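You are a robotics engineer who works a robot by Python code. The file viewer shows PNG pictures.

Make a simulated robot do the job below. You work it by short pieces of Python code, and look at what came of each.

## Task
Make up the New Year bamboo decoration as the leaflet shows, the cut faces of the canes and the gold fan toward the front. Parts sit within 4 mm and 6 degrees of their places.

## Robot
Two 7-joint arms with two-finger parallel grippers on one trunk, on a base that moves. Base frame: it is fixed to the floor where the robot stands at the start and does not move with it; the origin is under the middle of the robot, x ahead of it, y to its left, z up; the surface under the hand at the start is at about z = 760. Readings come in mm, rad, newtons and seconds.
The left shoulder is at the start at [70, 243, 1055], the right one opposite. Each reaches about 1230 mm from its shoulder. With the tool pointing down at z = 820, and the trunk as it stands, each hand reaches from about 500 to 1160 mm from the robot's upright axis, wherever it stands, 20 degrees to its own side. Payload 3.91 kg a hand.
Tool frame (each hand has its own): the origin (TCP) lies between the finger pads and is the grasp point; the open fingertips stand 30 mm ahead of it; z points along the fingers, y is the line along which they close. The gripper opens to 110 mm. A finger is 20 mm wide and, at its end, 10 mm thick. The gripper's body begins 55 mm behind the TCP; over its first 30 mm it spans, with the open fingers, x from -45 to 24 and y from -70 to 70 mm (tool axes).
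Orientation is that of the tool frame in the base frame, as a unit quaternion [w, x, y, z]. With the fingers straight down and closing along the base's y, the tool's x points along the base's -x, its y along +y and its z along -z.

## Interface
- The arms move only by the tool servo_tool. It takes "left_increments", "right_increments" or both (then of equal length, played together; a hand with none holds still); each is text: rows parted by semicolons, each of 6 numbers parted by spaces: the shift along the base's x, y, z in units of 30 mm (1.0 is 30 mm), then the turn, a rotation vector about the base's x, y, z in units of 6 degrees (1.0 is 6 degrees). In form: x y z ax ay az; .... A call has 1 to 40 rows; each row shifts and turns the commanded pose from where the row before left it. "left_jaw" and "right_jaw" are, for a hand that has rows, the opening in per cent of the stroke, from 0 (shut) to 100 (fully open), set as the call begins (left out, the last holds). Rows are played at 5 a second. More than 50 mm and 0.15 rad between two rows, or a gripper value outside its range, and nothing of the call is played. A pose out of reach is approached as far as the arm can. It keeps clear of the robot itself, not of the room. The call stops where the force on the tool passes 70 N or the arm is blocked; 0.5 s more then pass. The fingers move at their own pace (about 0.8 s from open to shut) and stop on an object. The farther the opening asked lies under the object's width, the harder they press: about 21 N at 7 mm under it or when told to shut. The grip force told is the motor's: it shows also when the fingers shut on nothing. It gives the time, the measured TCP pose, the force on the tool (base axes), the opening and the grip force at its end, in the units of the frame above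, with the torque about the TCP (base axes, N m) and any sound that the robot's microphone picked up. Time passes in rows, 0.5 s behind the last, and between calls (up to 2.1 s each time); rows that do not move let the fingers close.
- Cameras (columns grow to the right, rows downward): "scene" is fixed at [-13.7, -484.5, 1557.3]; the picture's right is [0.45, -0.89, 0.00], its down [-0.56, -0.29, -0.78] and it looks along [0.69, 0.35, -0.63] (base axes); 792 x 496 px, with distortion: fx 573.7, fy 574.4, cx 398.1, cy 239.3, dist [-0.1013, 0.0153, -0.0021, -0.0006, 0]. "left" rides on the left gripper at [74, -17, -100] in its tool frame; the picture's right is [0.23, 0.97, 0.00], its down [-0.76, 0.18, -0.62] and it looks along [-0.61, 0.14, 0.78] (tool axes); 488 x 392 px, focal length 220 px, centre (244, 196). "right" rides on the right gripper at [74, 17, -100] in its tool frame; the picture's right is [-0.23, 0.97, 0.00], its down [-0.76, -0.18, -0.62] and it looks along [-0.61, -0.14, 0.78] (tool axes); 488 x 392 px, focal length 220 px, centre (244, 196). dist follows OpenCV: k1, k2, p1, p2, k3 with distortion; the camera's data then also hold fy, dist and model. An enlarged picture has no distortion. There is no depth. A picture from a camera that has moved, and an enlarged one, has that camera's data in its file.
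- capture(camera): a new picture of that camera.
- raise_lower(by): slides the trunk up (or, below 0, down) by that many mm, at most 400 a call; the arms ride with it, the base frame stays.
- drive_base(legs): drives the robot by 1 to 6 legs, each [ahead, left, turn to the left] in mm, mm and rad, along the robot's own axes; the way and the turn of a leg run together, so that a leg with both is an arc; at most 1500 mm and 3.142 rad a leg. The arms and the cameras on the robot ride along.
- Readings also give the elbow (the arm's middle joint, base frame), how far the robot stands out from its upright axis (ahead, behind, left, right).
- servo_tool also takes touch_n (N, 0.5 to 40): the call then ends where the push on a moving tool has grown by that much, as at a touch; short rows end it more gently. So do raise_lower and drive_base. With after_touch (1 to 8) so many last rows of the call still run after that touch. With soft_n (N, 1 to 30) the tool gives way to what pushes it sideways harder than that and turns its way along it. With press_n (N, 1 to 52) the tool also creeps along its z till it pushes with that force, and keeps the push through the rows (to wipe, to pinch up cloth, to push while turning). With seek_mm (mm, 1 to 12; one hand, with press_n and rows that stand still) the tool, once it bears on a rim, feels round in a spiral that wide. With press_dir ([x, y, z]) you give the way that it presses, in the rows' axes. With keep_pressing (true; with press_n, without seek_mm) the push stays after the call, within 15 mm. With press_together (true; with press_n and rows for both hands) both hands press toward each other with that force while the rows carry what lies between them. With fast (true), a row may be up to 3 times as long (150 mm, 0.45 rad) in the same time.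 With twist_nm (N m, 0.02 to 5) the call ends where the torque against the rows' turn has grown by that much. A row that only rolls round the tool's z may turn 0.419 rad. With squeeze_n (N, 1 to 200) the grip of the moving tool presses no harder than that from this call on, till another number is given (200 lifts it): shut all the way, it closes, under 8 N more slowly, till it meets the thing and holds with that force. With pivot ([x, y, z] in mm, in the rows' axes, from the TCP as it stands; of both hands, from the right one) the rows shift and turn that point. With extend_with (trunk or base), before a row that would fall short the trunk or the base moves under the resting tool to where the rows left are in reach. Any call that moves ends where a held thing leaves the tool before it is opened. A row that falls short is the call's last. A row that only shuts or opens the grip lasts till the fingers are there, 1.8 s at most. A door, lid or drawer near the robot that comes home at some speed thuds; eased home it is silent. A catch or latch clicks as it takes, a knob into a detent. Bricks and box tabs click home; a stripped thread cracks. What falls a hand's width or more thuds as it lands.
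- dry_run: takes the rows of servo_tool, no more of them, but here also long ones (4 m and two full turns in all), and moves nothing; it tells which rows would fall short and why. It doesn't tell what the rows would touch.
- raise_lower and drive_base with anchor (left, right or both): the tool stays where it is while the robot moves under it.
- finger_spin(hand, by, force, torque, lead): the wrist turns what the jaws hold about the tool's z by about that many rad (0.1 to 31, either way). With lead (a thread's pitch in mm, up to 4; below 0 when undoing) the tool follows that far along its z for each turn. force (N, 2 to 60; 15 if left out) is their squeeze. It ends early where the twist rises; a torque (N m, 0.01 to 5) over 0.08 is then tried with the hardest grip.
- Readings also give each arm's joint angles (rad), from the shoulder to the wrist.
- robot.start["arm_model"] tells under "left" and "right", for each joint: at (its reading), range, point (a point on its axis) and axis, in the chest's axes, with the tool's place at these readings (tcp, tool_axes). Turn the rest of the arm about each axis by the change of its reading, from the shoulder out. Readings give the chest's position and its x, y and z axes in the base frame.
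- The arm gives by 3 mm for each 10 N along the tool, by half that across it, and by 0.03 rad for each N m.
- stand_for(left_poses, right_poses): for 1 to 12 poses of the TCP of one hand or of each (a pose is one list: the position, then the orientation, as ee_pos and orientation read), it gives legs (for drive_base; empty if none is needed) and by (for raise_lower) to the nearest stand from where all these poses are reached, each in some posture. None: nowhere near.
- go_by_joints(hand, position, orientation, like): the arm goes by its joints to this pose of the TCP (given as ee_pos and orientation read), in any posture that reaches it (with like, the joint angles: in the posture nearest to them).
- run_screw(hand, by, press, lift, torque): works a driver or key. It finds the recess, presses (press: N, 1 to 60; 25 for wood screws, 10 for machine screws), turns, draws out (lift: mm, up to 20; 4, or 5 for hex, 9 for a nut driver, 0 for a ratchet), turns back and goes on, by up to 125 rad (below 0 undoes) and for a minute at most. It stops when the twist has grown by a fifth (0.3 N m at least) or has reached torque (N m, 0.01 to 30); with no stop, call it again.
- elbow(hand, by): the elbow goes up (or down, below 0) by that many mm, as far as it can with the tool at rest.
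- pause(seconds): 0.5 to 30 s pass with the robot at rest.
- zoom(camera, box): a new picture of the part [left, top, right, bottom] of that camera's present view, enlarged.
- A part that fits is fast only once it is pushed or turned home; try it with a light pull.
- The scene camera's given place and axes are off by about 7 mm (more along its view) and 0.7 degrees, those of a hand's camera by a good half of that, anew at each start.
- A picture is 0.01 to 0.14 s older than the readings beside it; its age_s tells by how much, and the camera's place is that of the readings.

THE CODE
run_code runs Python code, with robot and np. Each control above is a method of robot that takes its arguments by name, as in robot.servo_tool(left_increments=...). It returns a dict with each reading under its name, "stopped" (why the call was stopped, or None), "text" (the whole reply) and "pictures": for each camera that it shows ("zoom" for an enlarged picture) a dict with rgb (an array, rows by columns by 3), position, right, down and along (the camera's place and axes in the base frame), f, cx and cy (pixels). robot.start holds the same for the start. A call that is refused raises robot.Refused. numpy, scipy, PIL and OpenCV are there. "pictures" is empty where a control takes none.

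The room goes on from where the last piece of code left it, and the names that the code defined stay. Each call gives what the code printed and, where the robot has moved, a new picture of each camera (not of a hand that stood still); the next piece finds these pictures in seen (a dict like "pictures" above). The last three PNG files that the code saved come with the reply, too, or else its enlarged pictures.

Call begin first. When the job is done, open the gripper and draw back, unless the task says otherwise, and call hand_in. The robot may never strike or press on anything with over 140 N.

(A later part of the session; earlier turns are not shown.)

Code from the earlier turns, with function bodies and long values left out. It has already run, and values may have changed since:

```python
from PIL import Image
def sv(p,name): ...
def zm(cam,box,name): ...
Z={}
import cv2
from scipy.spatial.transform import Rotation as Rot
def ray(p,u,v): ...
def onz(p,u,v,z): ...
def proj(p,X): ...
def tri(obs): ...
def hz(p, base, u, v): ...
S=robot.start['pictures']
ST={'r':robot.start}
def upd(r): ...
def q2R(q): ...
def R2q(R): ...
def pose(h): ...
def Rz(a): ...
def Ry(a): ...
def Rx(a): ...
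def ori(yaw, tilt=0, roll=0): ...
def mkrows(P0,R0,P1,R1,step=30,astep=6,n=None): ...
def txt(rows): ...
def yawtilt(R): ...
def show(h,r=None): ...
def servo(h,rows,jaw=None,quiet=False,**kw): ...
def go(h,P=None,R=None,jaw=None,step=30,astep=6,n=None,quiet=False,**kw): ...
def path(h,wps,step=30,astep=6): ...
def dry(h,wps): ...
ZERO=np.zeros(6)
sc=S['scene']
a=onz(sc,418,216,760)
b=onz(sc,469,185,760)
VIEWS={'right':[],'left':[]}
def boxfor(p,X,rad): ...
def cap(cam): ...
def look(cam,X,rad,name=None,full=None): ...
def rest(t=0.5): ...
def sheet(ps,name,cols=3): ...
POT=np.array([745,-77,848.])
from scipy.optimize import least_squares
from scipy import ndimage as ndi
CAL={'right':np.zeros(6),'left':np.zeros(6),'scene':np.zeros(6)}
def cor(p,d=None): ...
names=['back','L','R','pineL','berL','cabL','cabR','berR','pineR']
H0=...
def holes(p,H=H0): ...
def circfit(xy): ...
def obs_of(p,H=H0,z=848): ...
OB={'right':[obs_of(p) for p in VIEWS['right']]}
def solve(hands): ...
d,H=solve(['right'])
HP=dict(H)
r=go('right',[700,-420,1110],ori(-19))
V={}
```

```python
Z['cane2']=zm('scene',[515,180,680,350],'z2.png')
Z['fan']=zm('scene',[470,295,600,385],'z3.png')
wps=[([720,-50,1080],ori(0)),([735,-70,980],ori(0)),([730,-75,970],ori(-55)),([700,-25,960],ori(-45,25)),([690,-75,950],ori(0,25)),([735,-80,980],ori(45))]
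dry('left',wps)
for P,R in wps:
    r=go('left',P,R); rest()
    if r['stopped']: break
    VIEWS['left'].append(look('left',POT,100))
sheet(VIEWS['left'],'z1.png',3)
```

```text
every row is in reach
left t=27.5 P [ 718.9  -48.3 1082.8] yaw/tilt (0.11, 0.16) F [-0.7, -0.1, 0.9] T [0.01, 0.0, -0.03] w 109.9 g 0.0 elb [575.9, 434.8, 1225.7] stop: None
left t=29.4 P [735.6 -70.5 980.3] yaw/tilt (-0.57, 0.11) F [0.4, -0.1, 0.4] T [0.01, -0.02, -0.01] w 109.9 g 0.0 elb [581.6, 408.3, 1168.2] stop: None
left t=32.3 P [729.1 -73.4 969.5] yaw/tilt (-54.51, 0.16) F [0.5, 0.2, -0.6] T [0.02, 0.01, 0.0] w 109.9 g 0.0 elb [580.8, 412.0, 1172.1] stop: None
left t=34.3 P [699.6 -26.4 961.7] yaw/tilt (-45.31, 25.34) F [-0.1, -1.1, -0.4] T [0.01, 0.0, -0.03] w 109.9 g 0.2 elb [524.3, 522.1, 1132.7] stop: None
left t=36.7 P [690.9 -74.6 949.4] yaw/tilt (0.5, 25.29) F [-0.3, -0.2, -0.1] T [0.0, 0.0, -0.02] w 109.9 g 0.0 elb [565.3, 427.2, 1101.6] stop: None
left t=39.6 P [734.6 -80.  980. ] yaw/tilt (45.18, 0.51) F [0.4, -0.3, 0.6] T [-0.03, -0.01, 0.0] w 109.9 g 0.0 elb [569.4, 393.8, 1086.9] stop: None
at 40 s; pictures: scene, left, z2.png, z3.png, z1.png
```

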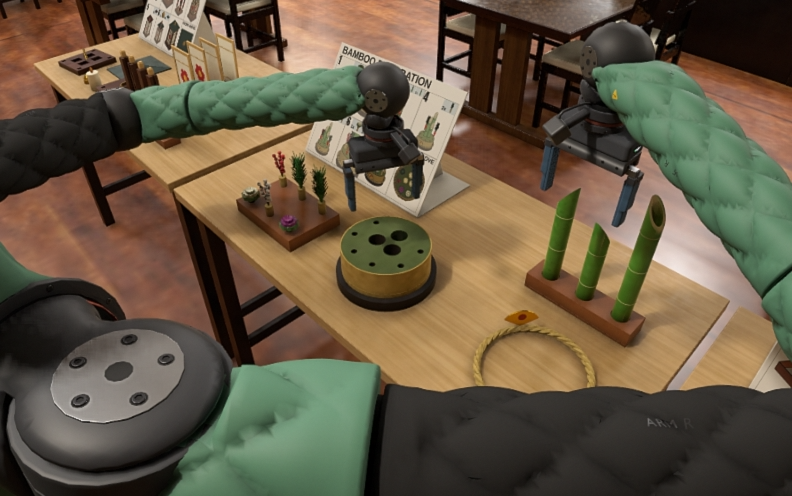

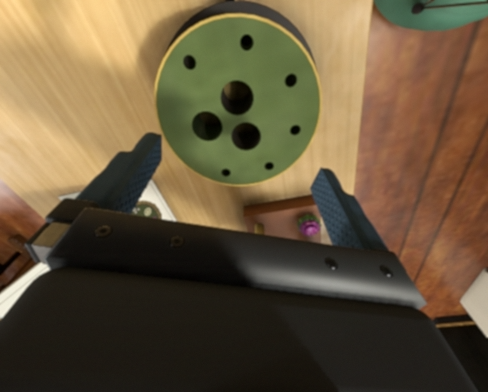

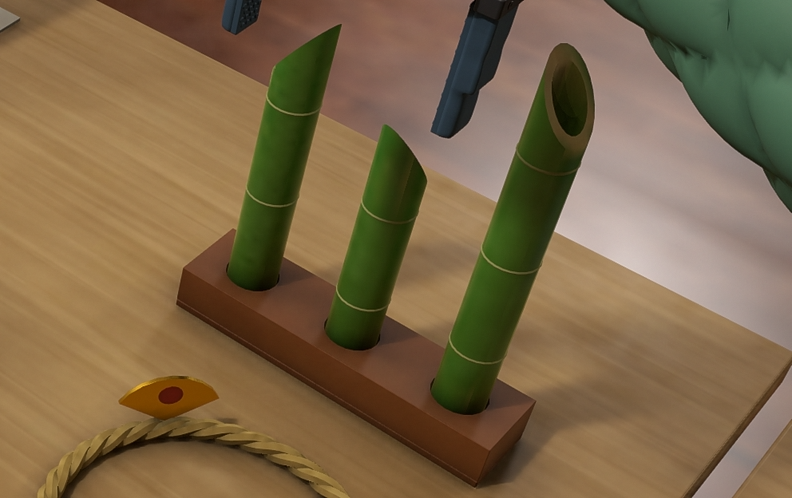

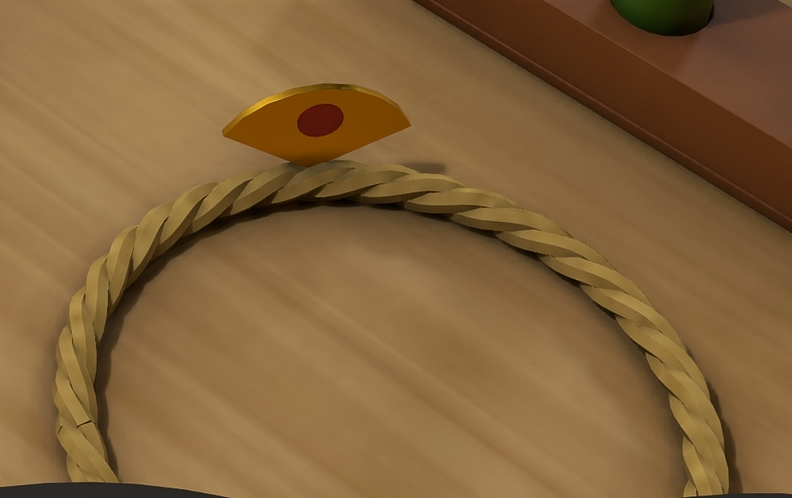

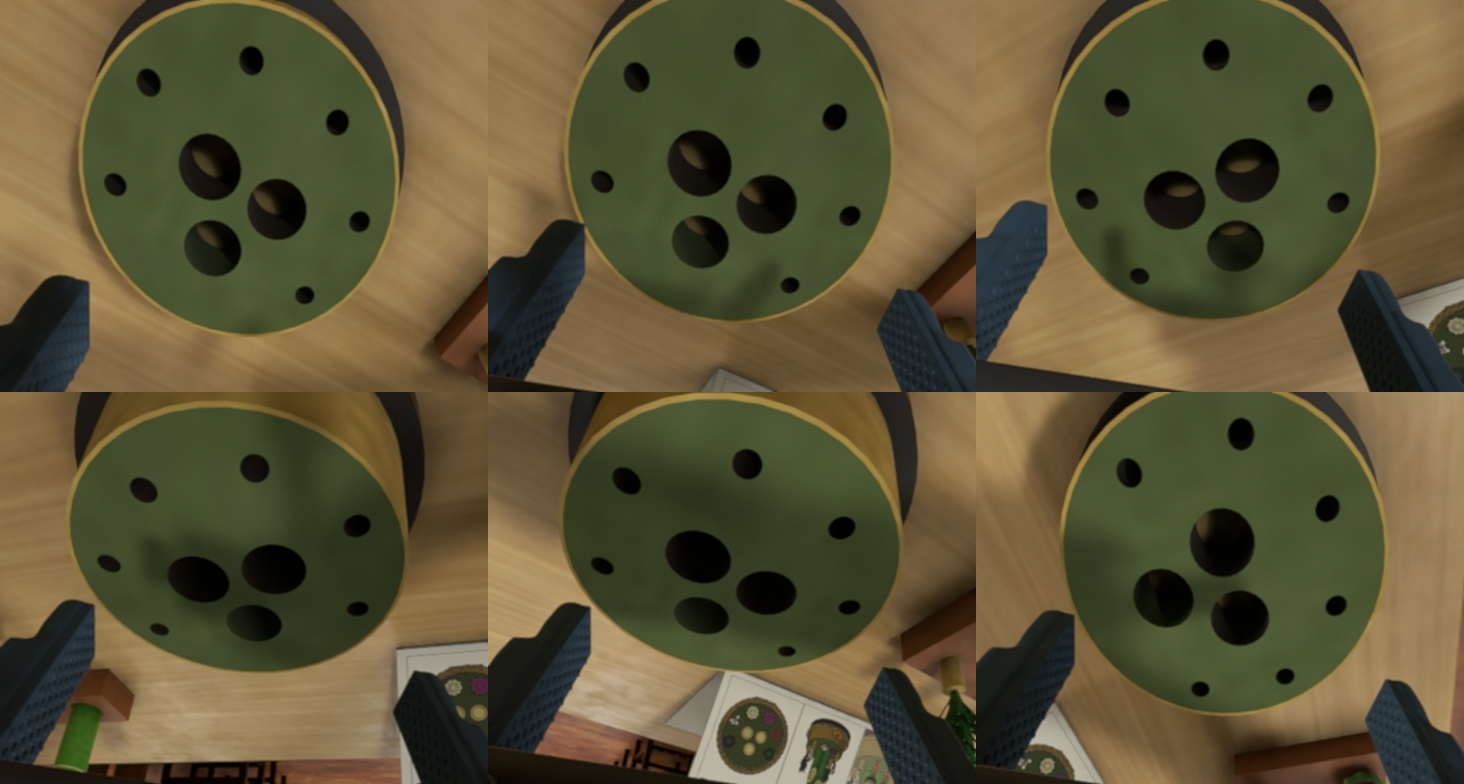

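```python
Hq=dict(H0); Hq.update(HP)
OB['left']=[obs_of(p,Hq,845.6) for p in VIEWS['left']]
OB['right']=[obs_of(p,Hq,845.6) for p in VIEWS['right']]
print([len(o) for o in OB['left']],[len(o) for o in OB['right']])
dl,Hl=solve(['left'])
d,H=solve(['right','left'])
CAL.update(d); HP=dict(H); ZT=HP['pineL'][2]
c=circfit(np.array([HP[n][:2] for n in names[3:]])); print('centre',np.round(c,2).tolist())
for n in names[3:]:
    v=HP[n][:2]-c[:2]; print(n,round(np.linalg.norm(v),2),round(np.degrees(np.arctan2(v[1],v[0])),2))
def ortho(p,c,z,half,s=4):
    pc=cor(p); n=int(2*half*s)
    ii,jj=np.meshgrid(np.arange(n),np.arange(n),indexing='ij')
    X=np.stack([c[0]+half-ii/s,c[1]+half-jj/s,np.full(ii.shape,z,float)],-1).reshape(-1,3)
    uv=proj(pc,X).reshape(n,n,2).astype(np.float32)
    return cv2.remap(np.asarray(p['rgb']).astype(np.uint8),uv[...,0],uv[...,1],cv2.INTER_CUBIC)
ims=[ortho(p,c,ZT,100) for p in [VIEWS['right'][0],VIEWS['right'][6]]+VIEWS['left'][:3]]
Image.fromarray(np.max(ims,0)).save('z1.png')
```

```text
[6, 6, 6, 6, 6, 6] [6, 4, 4, 5, 6, 6, 5]
rms 0.5362045641704287 max 1.1919279044184918
{'left': array([-0.88,  0.96, -6.69,  0.18,  0.43,  0.72])}
{'pineL': array([791.89, -28.95, 843.36]), 'berL': array([740.3 ,  -7.7 , 843.36]), 'cabL': array([693.29, -33.63, 843.36]), 'cabR': array([676.28, -82.67, 843.36]), 'berR': array([ 697.07, -131.98,  843.36]), 'pineR': array([ 750.55, -147.28,  843.36])}
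sd [0.45 0.57 1.14 0.08 0.14 0.16 0.32 0.32 0.28 0.32 0.31 0.25 0.32 0.28 0.31 0.37 0.32 0.36 0.28]
rms 0.48929627837954104 max 1.5044967016754072
{'right': array([-0.32, -3.14,  8.58,  0.04, -0.28,  0.44]), 'left': array([ -1.34,   2.8 , -10.34,   0.2 ,   0.48,   0.75])}
{'pineL': array([792.67, -28.67, 844.15]), 'berL': array([740.35,  -7.16, 844.15]), 'cabL': array([692.69, -33.3 , 844.15]), 'cabR': array([675.51, -82.85, 844.15]), 'berR': array([ 696.58, -132.92,  844.15]), 'pineR': array([ 750.78, -148.63,  844.15])}
sd [0.29 0.36 0.61 0.06 0.09 0.11 0.36 0.41 0.69 0.07 0.09 0.11 0.19 0.19 0.19 0.2  0.2  0.19 0.2  0.18 0.2  0.2  0.19 0.2  0.19]
centre [744.91, -79.27, 69.68]
pineL 69.58 46.66
berL 72.26 93.61
cabL 69.57 138.64
cabR 69.49 -177.05
berR 72.2 -132.01
pineR 69.61 -85.16
at 40 s; pictures: z1.png
```

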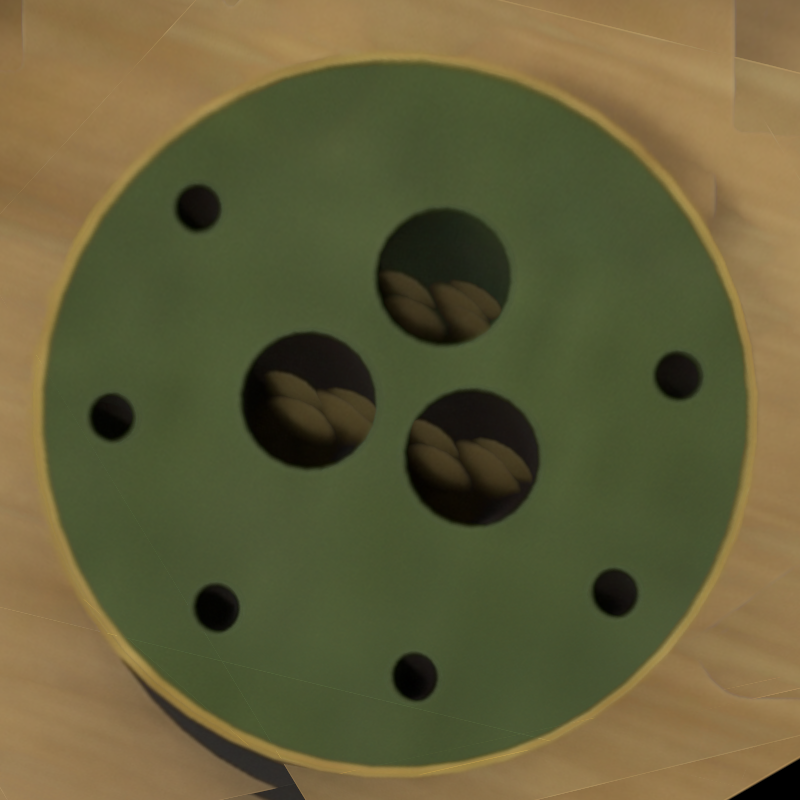

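```python
def solve(hands,nf=7):
    def unpack(x):
        d={h:x[nf*i:nf*i+nf] for i,h in enumerate(hands)}; k=nf*len(hands)
        H={nm:np.r_[x[k+2*j:k+2*j+2],x[-1]] for j,nm in enumerate(names[3:])}
        return d,H
    def res(x,pri=True):
        d,H=unpack(x); e=[]
        for h in hands:
            for p,o in zip(VIEWS[h],OB[h]):
                pc=cor(p,d[h])
                for nm,(uv,_) in o.items(): e+=list((onz(pc,uv[0],uv[1],H[nm][2])-H[nm])[:2])
            if pri: e+=list(d[h][:3]/3*0.3)+list(d[h][3:6]/0.4*0.3)+list(d[h][6:]/3*0.3)
        return np.array(e)
    x0=np.r_[np.zeros(nf*len(hands)),np.concatenate([H0[n][:2] for n in names[3:]]),848]
    s=least_squares(res,x0); d,H=unpack(s.x)
    e=res(s.x,False); cov=np.linalg.inv(s.jac.T@s.jac)*0.3**2
    with np.printoptions(precision=2):
        print('rms',e.std(),'max',abs(e).max()); print(d); print(H); print('sd',np.sqrt(np.diag(cov)))
        for h in hands:
            for p,o in zip(VIEWS[h],OB[h]):
                pc=cor(p,d[h]); E=np.array([(onz(pc,uv[0],uv[1],H[nm][2])-H[nm])[:2] for nm,(uv,_) in o.items()]); print(h,E.mean(0),E.std(0))
    return d,H
_=solve(['right']);_=solve(['left']); d,H=solve(['right','left'])
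```

```text
rms 0.3085599303430735 max 0.9437837645447473
{'right': array([ 1.06, -0.86,  5.83, -0.  , -0.75,  0.69, -0.98])}
{'pineL': array([793.74, -28.43, 845.75]), 'berL': array([740.75,  -6.22, 845.75]), 'cabL': array([692.21, -32.27, 845.75]), 'cabR': array([674.4 , -82.32, 845.75]), 'berR': array([ 695.25, -133.5 ,  845.75]), 'pineR': array([ 750.23, -150.11,  845.75])}
sd [0.44 0.59 0.95 0.13 0.14 0.15 0.56 0.3  0.29 0.29 0.35 0.31 0.34 0.33 0.28 0.37 0.25 0.29 0.31 0.29]
right [0.08 0.07] [0.28 0.28]
right [ 0.15 -0.84] [0.02 0.11]
right [-0.2   0.16] [0.16 0.07]
right [-0.    0.06] [0.34 0.27]
right [-0.07  0.1 ] [0.02 0.15]
right [-0.03 -0.08] [0.25 0.08]
right [0.07 0.38] [0.16 0.12]
rms 0.5366039242735777 max 1.21029297201639
{'left': array([-0.76,  0.92, -6.37,  0.21,  0.4 ,  0.72,  0.11])}
{'pineL': array([791.8 , -29.07, 843.35]), 'berL': array([740.34,  -7.84, 843.35]), 'cabL': array([693.4 , -33.69, 843.35]), 'cabR': array([676.41, -82.63, 843.35]), 'berR': array([ 697.14, -131.85,  843.35]), 'pineR': array([ 750.51, -147.13,  843.35])}
sd [0.49 0.73 1.28 0.18 0.15 0.16 0.69 0.34 0.38 0.3  0.38 0.35 0.25 0.35 0.28 0.32 0.39 0.32 0.42 0.28]
left [ 0.49 -0.35] [0.14 0.22]
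left [0.06 0.2 ] [0.14 0.29]
left [0.16 0.24] [0.08 0.11]
left [-0.65  0.3 ] [0.2  0.59]
left [ 0.77 -0.61] [0.27 0.11]
left [-0.84  0.23] [0.21 0.18]
rms 0.49037988635816804 max 1.459888251063262
{'right': array([-0.31, -3.08,  8.33,  0.05, -0.28,  0.44,  0.07]), 'left': array([-1.41,  2.33, -9.39,  0.09,  0.49,  0.76, -0.53])}
{'pineL': array([792.69, -28.62, 844.14]), 'berL': array([740.32,  -7.11, 844.14]), 'cabL': array([692.66, -33.29, 844.14]), 'cabR': array([675.49, -82.85, 844.14]), 'berR': array([ 696.56, -132.93,  844.14]), 'pineR': array([ 750.76, -148.67,  844.14])}
sd [0.32 0.46 0.85 0.11 0.1  0.11 0.47 0.37 0.6  1.08 0.14 0.1  0.11 0.56 0.2  0.21 0.19 0.23 0.21 0.19 0.22 0.18 0.22 0.2  0.2  0.22 0.19]
right [0.11 0.06] [0.07 0.08]
right [ 0.15 -1.18] [0.11 0.11]
right [-0.51 -0.17] [0.09 0.05]
right [-0.25 -0.18] [0.28 0.26]
right [-0.03  0.25] [0.11 0.12]
right [ 0.28 -0.15] [0.12 0.16]
right [0.16 0.53] [0.08 0.02]
left [ 0.45 -0.49] [0.05 0.07]
left [0.21 0.27] [0.11 0.3 ]
left [0.24 0.24] [0.11 0.18]
left [-0.95  0.4 ] [0.23 0.64]
left [ 0.61 -0.54] [0.28 0.26]
left [-0.6   0.57] [0.2  0.11]
at 40 s; pictures: none, as the robot has not moved
```

```python
go('left',[660,120,1050],ori(-19)); rest()
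FV={}
def zh(cam,box):
    z=robot.zoom(camera=cam,box=box)['pictures']['zoom']; z['hand']=cam; z['tcp']=pose(cam); z['w']=ST['r'][cam+'_width']; return z
FV['left']=[zh('left',[110,120,190,184]),zh('left',[290,155,370,219])]
FV['right']=[zh('right',[115,160,195,224]),zh('right',[310,118,390,182])]
r=upd(robot.servo_tool(left_increments=txt([ZERO]*6),right_increments=txt([ZERO]*6),left_jaw=20,right_jaw=20)); rest()
show('left');show('right')
FV['left'].append(zh('left',[190,135,280,207])); FV['right'].append(zh('right',[210,135,300,207]))
sheet(FV['left']+FV['right'],'z1.png',3)
```

```text
left t=42.6 P [ 660.8  120.  1051.5] yaw/tilt (-19.45, 0.23) F [-0.5, 0.1, -0.5] T [-0.03, 0.0, 0.0] w 109.9 g 0.0 elb [484.0, 581.7, 1143.2] stop: None
left t=46.3 P [ 660.9  120.7 1050.7] yaw/tilt (-19.11, 0.41) F [0.0, 0.4, 0.1] T [0.0, -0.01, -0.03] w 21.9 g 0.0 elb [479.2, 581.7, 1143.3] stop: None
right t=46.3 P [ 696.9 -418.7 1110.9] yaw/tilt (-19.0, 0.62) F [-0.2, -0.8, -0.4] T [0.0, 0.02, 0.0] w 22.3 g 0.0 elb [306.7, -728.3, 1211.9] stop: None
at 46 s; pictures: scene, right, left, z1.png
```

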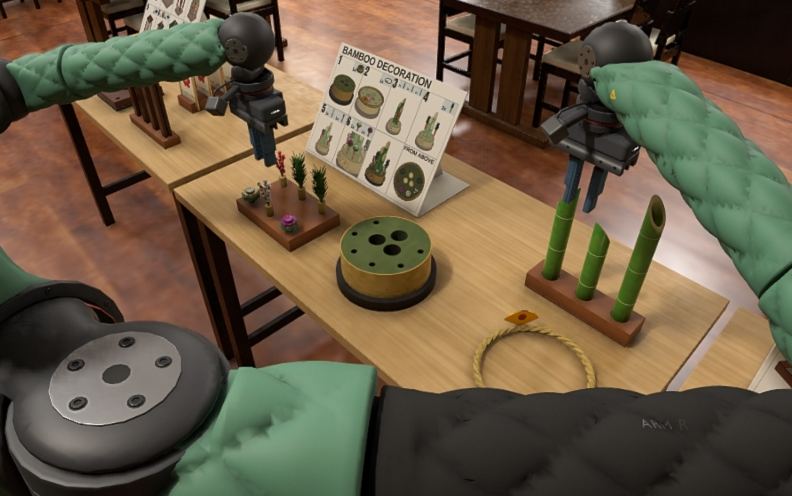

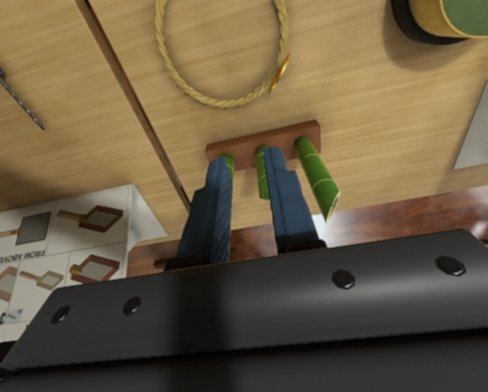

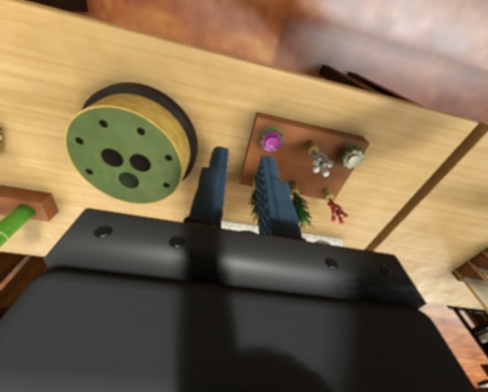

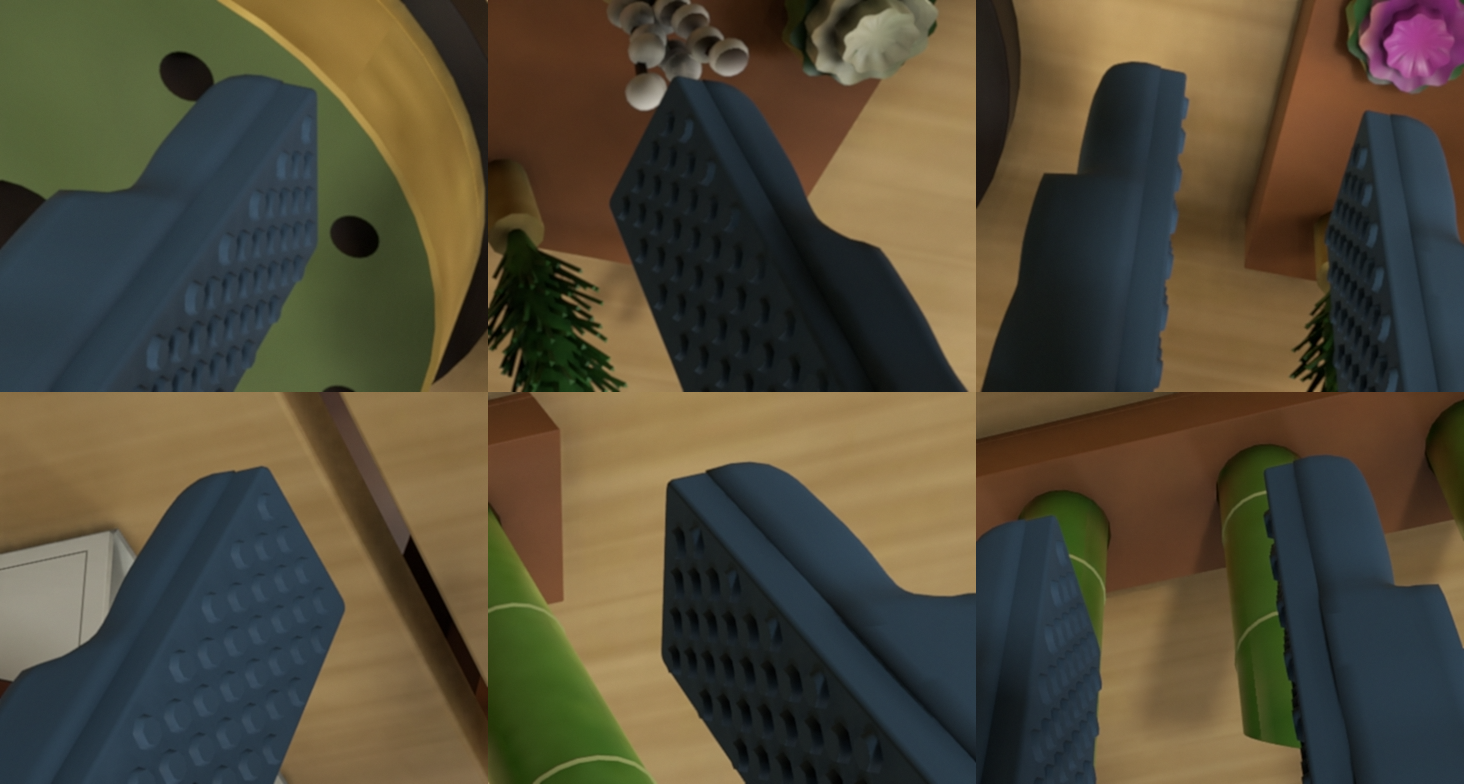

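```python
NOM={}
for h in ('left','right'):
    ps=[];Ms=[]
    for p in VIEWS[h]:
        P,R=p['tcp']; ps.append(R.T@(p['position']-P)); Ms.append(R.T@np.stack([p['right'],p['down'],p['along']],1))
    M=Rot.from_matrix(Ms).mean().as_matrix(); NOM[h]=(np.mean(ps,0),M)
    with np.printoptions(precision=3): print(h,np.mean(ps,0),np.std(ps,0),M.T)
def intool(p):
    q=dict(p); q['position']=NOM[p['hand']][0]; q['right'],q['down'],q['along']=NOM[p['hand']][1].T; return q
FO={'left':[(0,1,-1,316,91),(0,-1,-1,316,243),(1,1,1,187,77),(1,-1,1,122,203),(2,1,-1,210,73),(2,1,1,390,112),(2,-1,1,352,228)],
    'right':[(0,1,-1,267,74),(0,-1,-1,345,214),(1,1,1,180,90),(1,-1,1,174,265),(2,1,-1,80,125),(2,1,1,289,78)]}
def bundle(st=0.3,sr=0.1,usef=True):
    hands=['right','left']; nv=sum(len(VIEWS[h]) for h in hands)
    def unpack(x):
        d={h:x[7*i:7*i+7] for i,h in enumerate(hands)}
        H={nm:np.r_[x[14+2*j:16+2*j],x[26]] for j,nm in enumerate(names[3:])}
        return d,H,x[27:30],x[30:].reshape(nv,6)
    def res(x,parts=False):
        d,H,(a,b,c),N=unpack(x); e=[];ef=[];pr=[];k=0
        for h in hands:
            for p,o in zip(VIEWS[h],OB[h]):
                P=p['tcp'][0]; dR=Rot.from_rotvec(np.radians(N[k,3:])).as_matrix()
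                pc=cor(p,d[h]); pc['position']=P+N[k,:3]+dR@(pc['position']-P)
                for ax in ('right','down','along'): pc[ax]=dR@pc[ax]
                for nm,(uv,_) in o.items(): e+=list((onz(pc,uv[0],uv[1],H[nm][2])-H[nm])[:2])
                pr+=list(N[k,:3]/st)+list(N[k,3:]/sr); k+=1
            for i,sx,sy,u,v in FO[h]:
                p=FV[h][i]; pc=cor(intool(p),d[h]); X=np.array([sx*a,sy*(p['w']/2+b),c])
                ef+=list((proj(pc,X)-[u,v])*150/p['f'])
            pr+=list(d[h][:3]/3)+list(d[h][3:6]/0.4)+[d[h][6]/(2 if usef else 0.01)]
        pr+=[(a-9.5)/1,(b-0.3)/0.5,(c-29.5)/1]
        if parts: return np.array(e),np.array(ef)
        return np.r_[np.array(e)/0.07,np.array(ef)/0.25,pr]
    x0=np.r_[np.zeros(14),np.concatenate([HP[n][:2] for n in names[3:]]),845,9.5,.3,29.5,np.zeros(6*nv)]
    s=least_squares(res,x0); d,H,abc,N=unpack(s.x); e,ef=res(s.x,True)
    cov=np.linalg.inv(s.jac.T@s.jac)
    with np.printoptions(precision=2):
        print('cost',2*s.cost,'rms',e.std(),ef.std()); print(d); print(H,abc); print('sd',np.sqrt(np.diag(cov))[:30]); print(N); print(ef)
    return d,H
d,H=bundle()
```

```text
left [  73.865  -16.424 -100.145] [0.908 0.959 0.793] [[ 0.228  0.974  0.001]
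 [-0.761  0.179 -0.623]
 [-0.607  0.141  0.782]]
right [  73.888   17.004 -100.679] [0.273 0.607 0.716] [[-0.227  0.974  0.   ]
 [-0.761 -0.178 -0.624]
 [-0.607 -0.142  0.782]]
cost 135.8354952708429 rms 0.02798108271624483 0.13642825988883855
{'right': array([-2.03, -3.2 ,  9.76,  0.04,  0.06,  0.36,  0.23]), 'left': array([-0.18,  1.2 , -9.32, -0.15,  0.2 ,  0.35,  0.15])}
{'pineL': array([792.5 , -29.39, 844.77]), 'berL': array([740.42,  -8.26, 844.77]), 'cabL': array([693.27, -34.4 , 844.77]), 'cabR': array([676.35, -83.68, 844.77]), 'berR': array([ 697.45, -133.29,  844.77]), 'pineR': array([ 751.45, -148.69,  844.77])} [ 9.47  0.9  29.22]
sd [0.24 0.37 0.49 0.06 0.09 0.06 0.17 0.26 0.4  0.55 0.07 0.08 0.06 0.19 0.22 0.19 0.19 0.18 0.18 0.15 0.18 0.14 0.19 0.15 0.2  0.18 0.4  0.08 0.11 0.53]
[[ 0.   -0.08 -0.16 -0.05  0.01 -0.  ]
 [-0.04  0.85 -0.19  0.17  0.03  0.04]
 [ 0.19 -0.1   0.18 -0.01 -0.04 -0.02]
 [ 0.09 -0.03 -0.64 -0.03  0.02 -0.11]
 [ 0.08 -0.21 -0.04 -0.02 -0.04  0.03]
 [-0.27  0.29  0.65 -0.01  0.02  0.06]
 [ 0.22 -0.32  0.29 -0.09 -0.04  0.03]
 [-0.62  0.36 -0.2   0.1   0.24  0.04]
 [-0.18 -0.23 -0.69 -0.02 -0.    0.04]
 [ 0.18 -0.09  0.15 -0.03 -0.07 -0.05]
 [ 0.72  0.1   0.77 -0.02 -0.07  0.02]
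 [-0.46  0.35  0.01 -0.   -0.07 -0.  ]
 [ 0.09 -0.92 -0.12 -0.08 -0.06 -0.04]]
[-0.04 -0.02 -0.05 -0.23 -0.12  0.11 -0.08  0.   -0.14 -0.14  0.06  0.03  0.03 -0.02  0.05  0.06 -0.19  0.03 -0.17 -0.09 -0.24  0.14 -0.   -0.03  0.03  0.45]
at 46 s; pictures: none, as the robot has not moved
```

```python
CAL.update(d); HP=dict(H); ZT=HP['pineL'][2]
for i in range(4):
    rest(0.5); p=cap('left'); print(ST['r']['time_s'],ST['r']['left_ee_pos'],ST['r']['left_orientation'],p['position'],ST['r']['right_ee_pos'],ST['r']['chest position'])
def edgecircle(p,c,z,r0,dr=3,sign=0,angs=None,ch=None):
    pc=cor(p); im=ndi.gaussian_filter(np.asarray(p['rgb']).astype(float),(0.6,0.6,0)); pts=[]
    for a in (np.linspace(0,2*np.pi,90,endpoint=False) if angs is None else np.radians(angs)):
        rs=np.arange(r0-dr,r0+dr,0.05); X=np.c_[c[0]+rs*np.cos(a),c[1]+rs*np.sin(a),np.full(len(rs),z)]
        uv=proj(pc,X)
        if uv.min()<2 or uv[:,0].max()>im.shape[1]-3 or uv[:,1].max()>im.shape[0]-3: continue
        v=ndi.map_coordinates(im[...,1 if ch is None else ch],[uv[:,1],uv[:,0]],order=3)
        g=np.gradient(v); i=np.argmax(g*sign if sign else abs(g)); pts.append(X[i,:2])
    return np.array(pts)
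c0=np.array([744.91,-79.27])
for nm,(j,i) in dict(back=(443,277),L=(309,400),R=(472,457)).items():
    g=np.array([c0[0]+100-i/4,c0[1]+100-j/4]); cs=[]
    for p in VIEWS['right']+VIEWS['left']:
        cs.append(circfit(edgecircle(p,g,ZT,17.2,2.5,1)))
    cs=np.array(cs); HP[nm]=np.r_[np.median(cs[:,:2],0),ZT]; print(nm,np.round(np.median(cs,0),2).tolist(),cs.std(0))
cs=np.array([circfit(edgecircle(p,c0,ZT,88,2,1,ch=0)) for p in VIEWS['right']+VIEWS['left']]); print('green rim',np.round(np.median(cs,0),2).tolist(),cs.std(0))
PC=np.median(cs[:,:2],0)
v=(HP['berL']-HP['berR']+HP['pineL']-HP['pineR']+HP['cabL']-HP['cabR'])[:2]; YAW=np.degrees(np.arctan2(v[1],v[0]))-90; print('yaw',YAW)
for n in names: print(n,np.round(Rz(-YAW)[:2,:2]@(HP[n][:2]-PC),2).tolist())
Image.fromarray(ortho(VIEWS['left'][0],PC,ZT,110)).save('z1.png')
```

```text
46.8 [660.9, 120.8, 1050.7] [0.002, 0.166, 0.986, -0.003] [ 586.1  130.2 1150.1] [696.9, -418.6, 1110.9] [10.8, -1.8, 1228.8]
47.3 [660.9, 120.8, 1050.7] [0.002, 0.166, 0.986, -0.003] [ 586.1  130.3 1150.1] [696.9, -418.6, 1110.9] [10.8, -1.8, 1228.8]
47.8 [660.9, 120.8, 1050.7] [0.002, 0.166, 0.986, -0.003] [ 586.1  130.3 1150.1] [696.9, -418.6, 1110.9] [10.8, -1.8, 1228.8]
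48.3 [660.9, 120.8, 1050.7] [0.002, 0.166, 0.986, -0.003] [ 586.1  130.2 1150.1] [696.9, -418.6, 1110.9] [10.8, -1.8, 1228.8]
back [775.65, -90.14, 17.13] [0.8 0.6 0.1]
L [744.78, -56.68, 17.1] [0.7 0.6 0.1]
R [730.74, -97.47, 17.12] [0.7 0.6 0.1]
green rim [742.91, -78.74, 87.99] [0.3 0.4 0.2]
yaw -18.97470281325191
back [34.67, -0.13]
L [-5.41, 21.47]
R [-5.42, -21.67]
pineL [30.85, 62.79]
berL [-25.27, 65.84]
cabL [-61.36, 25.79]
cabR [-61.34, -26.31]
berR [-25.26, -66.37]
pineR [30.82, -63.37]
at 48 s; pictures: scene, z1.png
```

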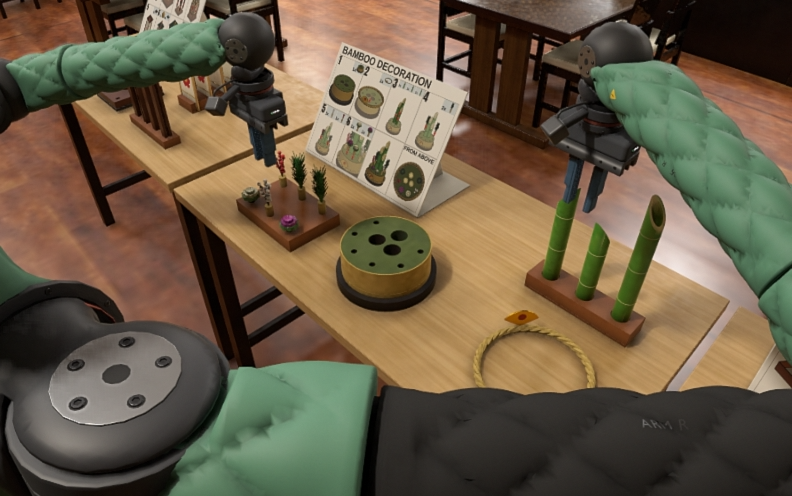

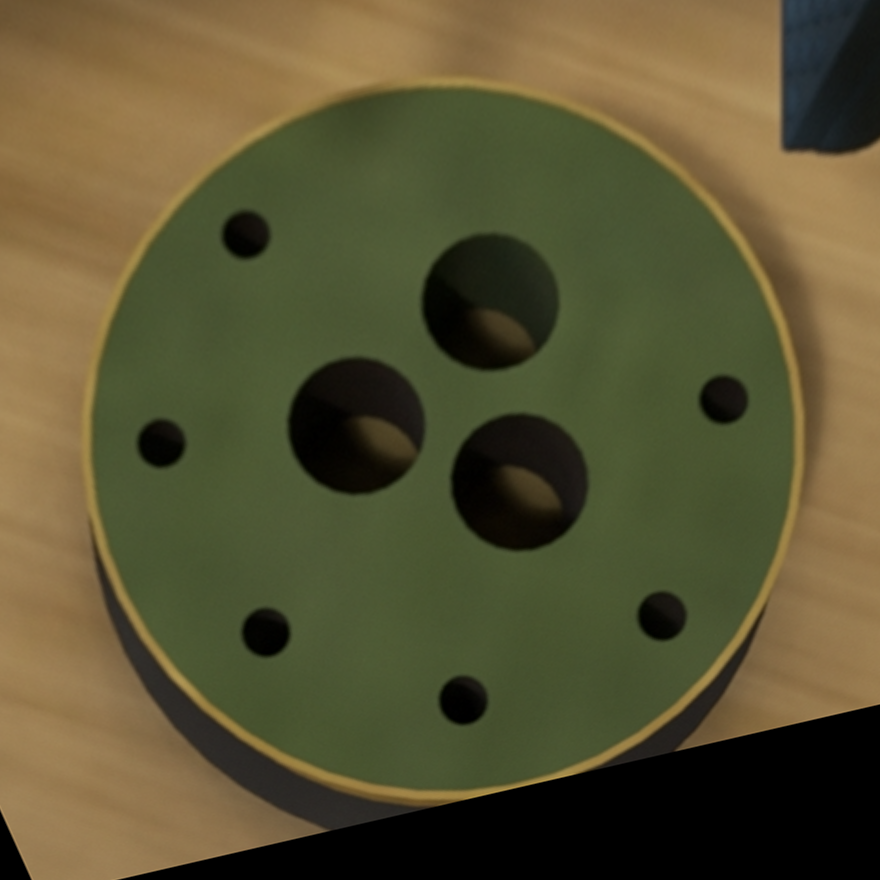

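```python
def settle(): rest(1.0)
go('right',[570,-400,1020],ori(-19),jaw=100); settle()
V['ringA']=look('right',[620,-425,766],135,'z1.png')
go('right',[640,-390,900],ori(-19,20)); settle()
V['ringB']=look('right',[705,-365,780],55,'z2.png')
V['ringBf']=cap('right')
V['rackB']=look('right',[795,-450,800],140,'z3.png')
```

```text
right t=50.0 P [ 571.  -400.1 1020.2] yaw/tilt (-18.89, 0.41) F [-0.5, 0.7, -0.4] T [0.0, -0.01, 0.01] w 110.0 g 0.0 elb [219.1, -763.3, 1198.8] stop: None
right t=52.5 P [ 640.  -390.1  900. ] yaw/tilt (-19.18, 19.87) F [-0.6, 0.0, 0.0] T [-0.02, -0.02, 0.01] w 110.0 g 0.0 elb [255.5, -750.5, 1153.8] stop: None
at 53 s; pictures: scene, right, z1.png, z2.png, z3.png
```

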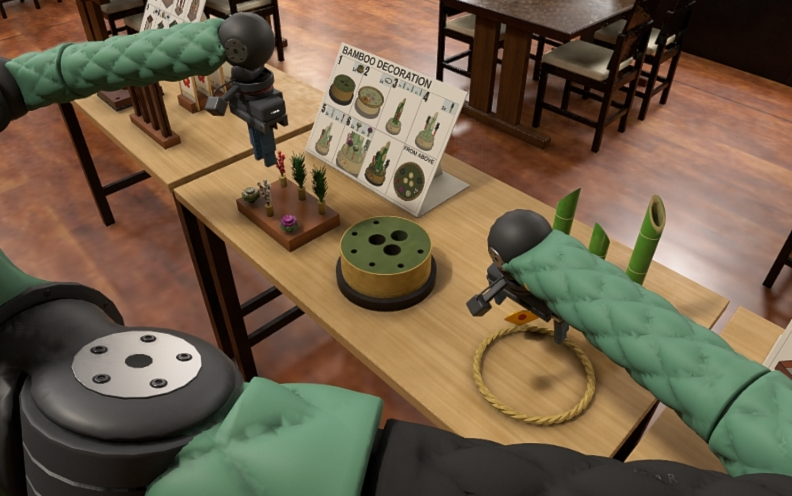

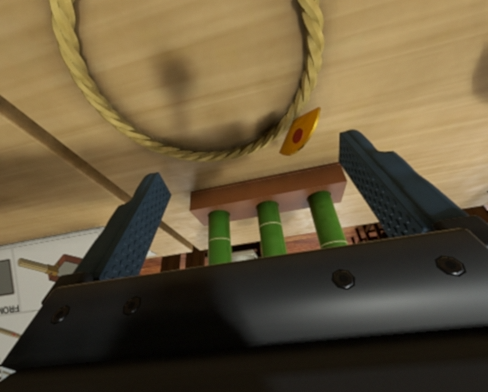

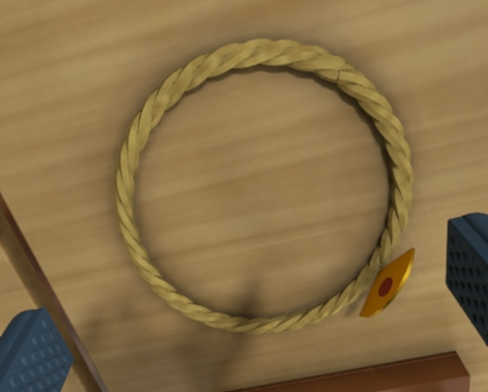

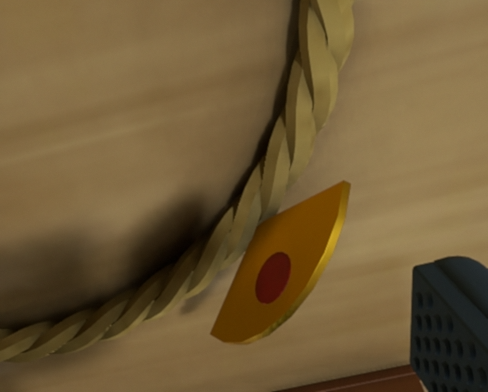

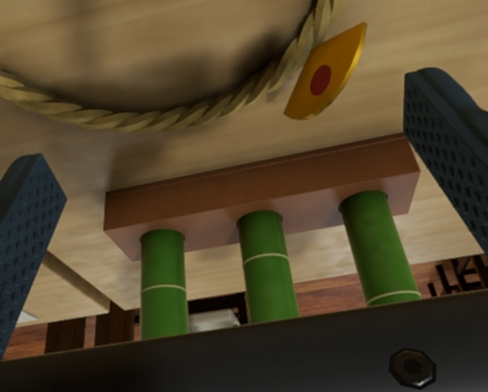

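```python
for k in ('r1','r2','r3'): Z[k]['hand']='right'
def T(*obs): return tri([(cor(p),u,v) for p,u,v in obs])
fa=T((V['ringB'],345,182),(V['ringA'],413,249),(V['ring1'],429,138),(Z['r1'],404,223)); print('fanA',fa)
fb=T((V['ringB'],211,335),(V['ringA'],360,315),(V['ring1'],374,246),(Z['r1'],334,299)); print('fanB',fb)
rd=T((V['ringB'],273.5,278),(V['ringA'],385.5,287),(V['rackB'],321,80),(V['ring1'],399,193)); print('dot',rd)
tfr=T((V['rackB'],106,229),(V['c1'],85,170),(Z['r2'],72,67)); print('tfr',tfr)
bfr=T((V['rackB'],105,193),(V['c1'],90,152),(Z['r2'],87,47)); print('bfr',bfr)
tfl=T((V['rackB'],420,172),(V['c1'],379,105),(Z['r2'],390,92)); print('tfl',tfl)
bfl=T((V['rackB'],403,133),(V['c1'],367,89),(Z['r2'],387,72)); print('bfl',bfl)
tbl=T((V['rackB'],408,213),(V['c1'],381,174),(Z['r2'],379,160)); print('tbl',tbl)
SP=[(Z['pot'],uv,HP[n]) for n,uv in dict(back=(446.5,132),L=(351,149),R=(416,193),pineL=(347.5,75.5),berL=(253.5,124),cabL=(251,199.5),cabR=(329.5,256),berR=(453.5,262),pineR=(538.5,200)).items()]
SP+=[(Z['fan'],(320,120),rd[0]),(Z['cane2'],(183,269),tfl[0]),(Z['cane2'],(233,229),tbl[0]),(Z['cane2'],(490,451),tfr[0])]
def fitscene():
    def res(d):
        e=[]
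        for p,uv,X in SP: e+=list((proj(cor(p,d),X)-uv)*1100/p['f']/0.5)
        return np.r_[e,d[:2]/7,d[2]/15,d[3:]/0.7]
    s=least_squares(res,np.zeros(6)); print(np.round(s.x,2).tolist(),s.fun[:-6]*0.5); CAL['scene']=s.x
fitscene()
Image.fromarray(ortho(V['ringA'],[620,-425],766,130,3)).save('z1.png')
```

```text
fanA (array([ 708.2, -341.1,  788.8]), [1.0, 0.8, 1.1, 0.7])
fanB (array([ 741.8, -396. ,  788.2]), [2.0, 1.6, 1.2, 1.1])
dot (array([ 721.9, -369.3,  796.7]), [0.5, 0.8, 0.3, 1.2])
tfr (array([ 767.2, -555.7,  796.3]), [0.3, 0.9, 0.6])
bfr (array([ 766.2, -555.8,  764.2]), [1.2, 0.2, 1.4])
tfl (array([ 840.5, -341.1,  797.8]), [1.2, 1.4, 1.9])
bfl (array([ 841.5, -341.2,  762.5]), [1.8, 1.2, 1.8])
tbl (array([ 896.4, -359.7,  797.3]), [1.0, 0.6, 0.9])
[0.83, 4.38, -4.5, 0.06, 0.1, -0.37] [-0.1  0.2 -0.4 -0.  -0.3  0.1  0.2  0.1 -0.1 -0.1 -0.3 -0.1 -0.2 -0.2 -0.  -0.   0.3  0.3  0.7  0.2  1.  -0.6  0.1  0.3 -1.  -0.1]
at 53 s; pictures: z1.png
```

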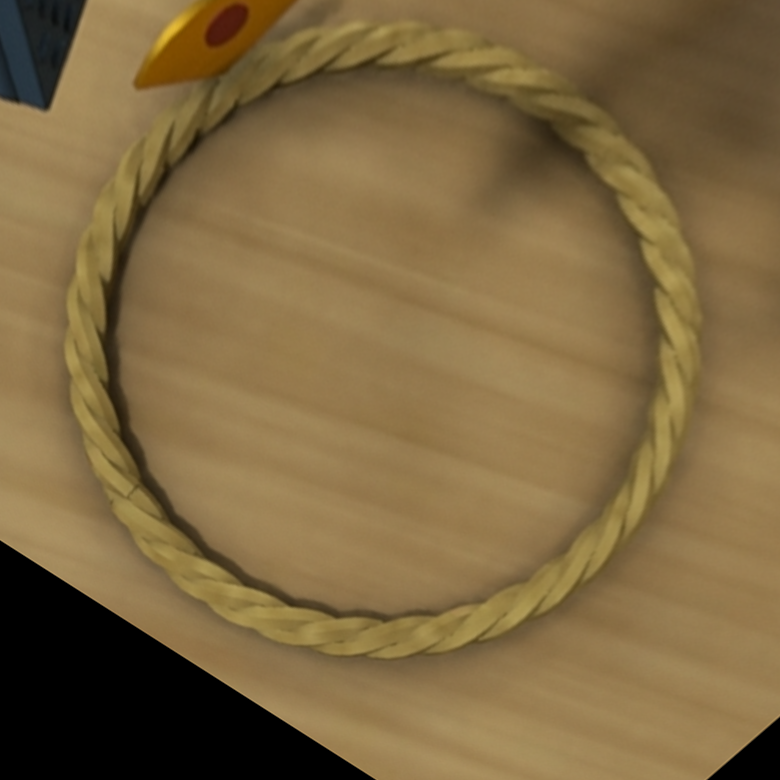

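```python
def onplane(p,u,v,n,X0):
    o,d=ray(p,u,v); return o+d*((np.array(X0)-o)@n)/(d@n)
p=cor(intool(FV['right'][2]))
for uv in [(289,78),(322,66),(355,65),(384,85),(416,193),(464,193),(488,290)]:
    print(uv,onplane(p,*uv,np.array([1.,0,0]),[9.5,0,0])-[0,11.15,0],onplane(p,*uv,np.array([1.,0,0]),[6,0,0])-[0,11.15,0])
p=cor(intool(FV['left'][2]))
for uv in [(210,73),(128,75),(104,174),(67,174),(45,285),(17,391)]:
    print(uv,onplane(p,*uv,np.array([1.,0,0]),[9.5,0,0])+[0,10.95,0],onplane(p,*uv,np.array([1.,0,0]),[6,0,0])+[0,10.95,0])
p=cor(Z['pot']); dirn=(p['position'][:2]-PC); dirn/=np.linalg.norm(dirn)
for nm,uv,R_ in [('wall foot',(390,403),90),('top',(390,302),90)]:
    print(nm,hz(p,PC+dirn*R_,*uv))
zl=hz(p,PC+dirn*90,390,403)[2]
X=onz(p,390,422,zl); rl=np.linalg.norm(X[:2]-PC); print('ledge R',rl,'bottom',hz(p,PC+dirn*rl,390,461))
def overlay(p,curves,name,scale=2):
    im=cv2.resize(np.asarray(p['rgb']).astype(np.uint8),None,fx=scale,fy=scale,interpolation=cv2.INTER_CUBIC); pc=cor(p)
    for X in curves:
        uv=np.atleast_2d(proj(pc,X))
        for u,v in uv:
            if abs(u)<5000 and abs(v)<5000: cv2.circle(im,(int(round((u+.5)*scale-.5)),int(round((v+.5)*scale-.5))),1,(0,255,255),-1)
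    if name: Image.fromarray(im).save(name)
    return im
def circ(c,r,z,n=90): 
    a=np.linspace(0,2*np.pi,n,endpoint=False); return np.c_[c[0]+r*np.cos(a),c[1]+r*np.sin(a),np.full(n,z)]
RC=np.array([636.0,-423.0])
overlay(Z['pot'],[circ(PC,90,ZT),circ(PC,90,zl),circ(PC,rl,zl),circ(PC,rl,760)],'z1.png',1.5)
overlay(V['ringA'],[circ(RC,92,767),circ(RC,106,767)],'z2.png')
overlay(Z['cane'],[circ(RC,92,767),circ(RC,106,767)],'z3.png',1.5)
print(T((V['ringB'],273.5,278),(V['ringA'],385.5,287),(Z['fan'],320,120)),T((V['ringB'],345,182),(V['ringA'],413,249),(Z['fan'],222,132)),T((V['ringB'],211,335),(V['ringA'],360,315),(Z['fan'],411,126)))
print(hz(cor(Z['fan']),[723,-369],318,86),hz(cor(Z['fan']),[723,-369],318,171))
```

```text
(289, 78) [ 9.5  0.9 29.2] [ 6.   0.7 36.1]
(322, 66) [ 9.5  4.6 30.4] [ 6.   4.7 37.3]
(355, 65) [ 9.5  8.1 28.9] [ 6.   8.4 35.8]
(384, 85) [ 9.5 10.5 23.1] [ 6.  10.9 29.6]
(416, 193) [ 9.5 10.5  1.8] [ 6.  11.   7.1]
(464, 193) [ 9.5 14.6  0.3] [ 6.  15.3  5.5]
(488, 290) [  9.5  13.8 -14. ] [ 6.  14.5 -9.6]
(210, 73) [ 9.5 -0.7 29.6] [ 6.  -0.4 36.5]
(128, 75) [  9.5 -10.5  24.6] [  6.  -10.7  31.4]
(104, 174) [  9.5 -10.7   1.6] [  6.  -10.9   7.1]
(67, 174) [  9.5 -14.5   0.2] [  6.  -14.9   5.7]
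(45, 285) [  9.5 -13.8 -19.1] [  6.  -14.1 -14.6]
(17, 391) [  9.5 -13.8 -33.9] [  6.  -14.1 -30.1]
wall foot [ 663.  -120.1  783.8]
top [ 663.2 -120.5  843.9]
ledge R 101.66072252210766 bottom [ 652.6 -125.4  759.5]
(array([ 718.7, -369.4,  800.2]), [0.1, 0.3, 0.2]) (array([ 703.5, -341.7,  794.8]), [0.6, 0.8, 1.0]) (array([ 735.8, -396. ,  794.3]), [0.3, 0.6, 0.4])
[ 722.4 -365.6  811.2] [ 723.4 -371.2  771.4]
at 53 s; pictures: z1.png, z2.png, z3.png
```

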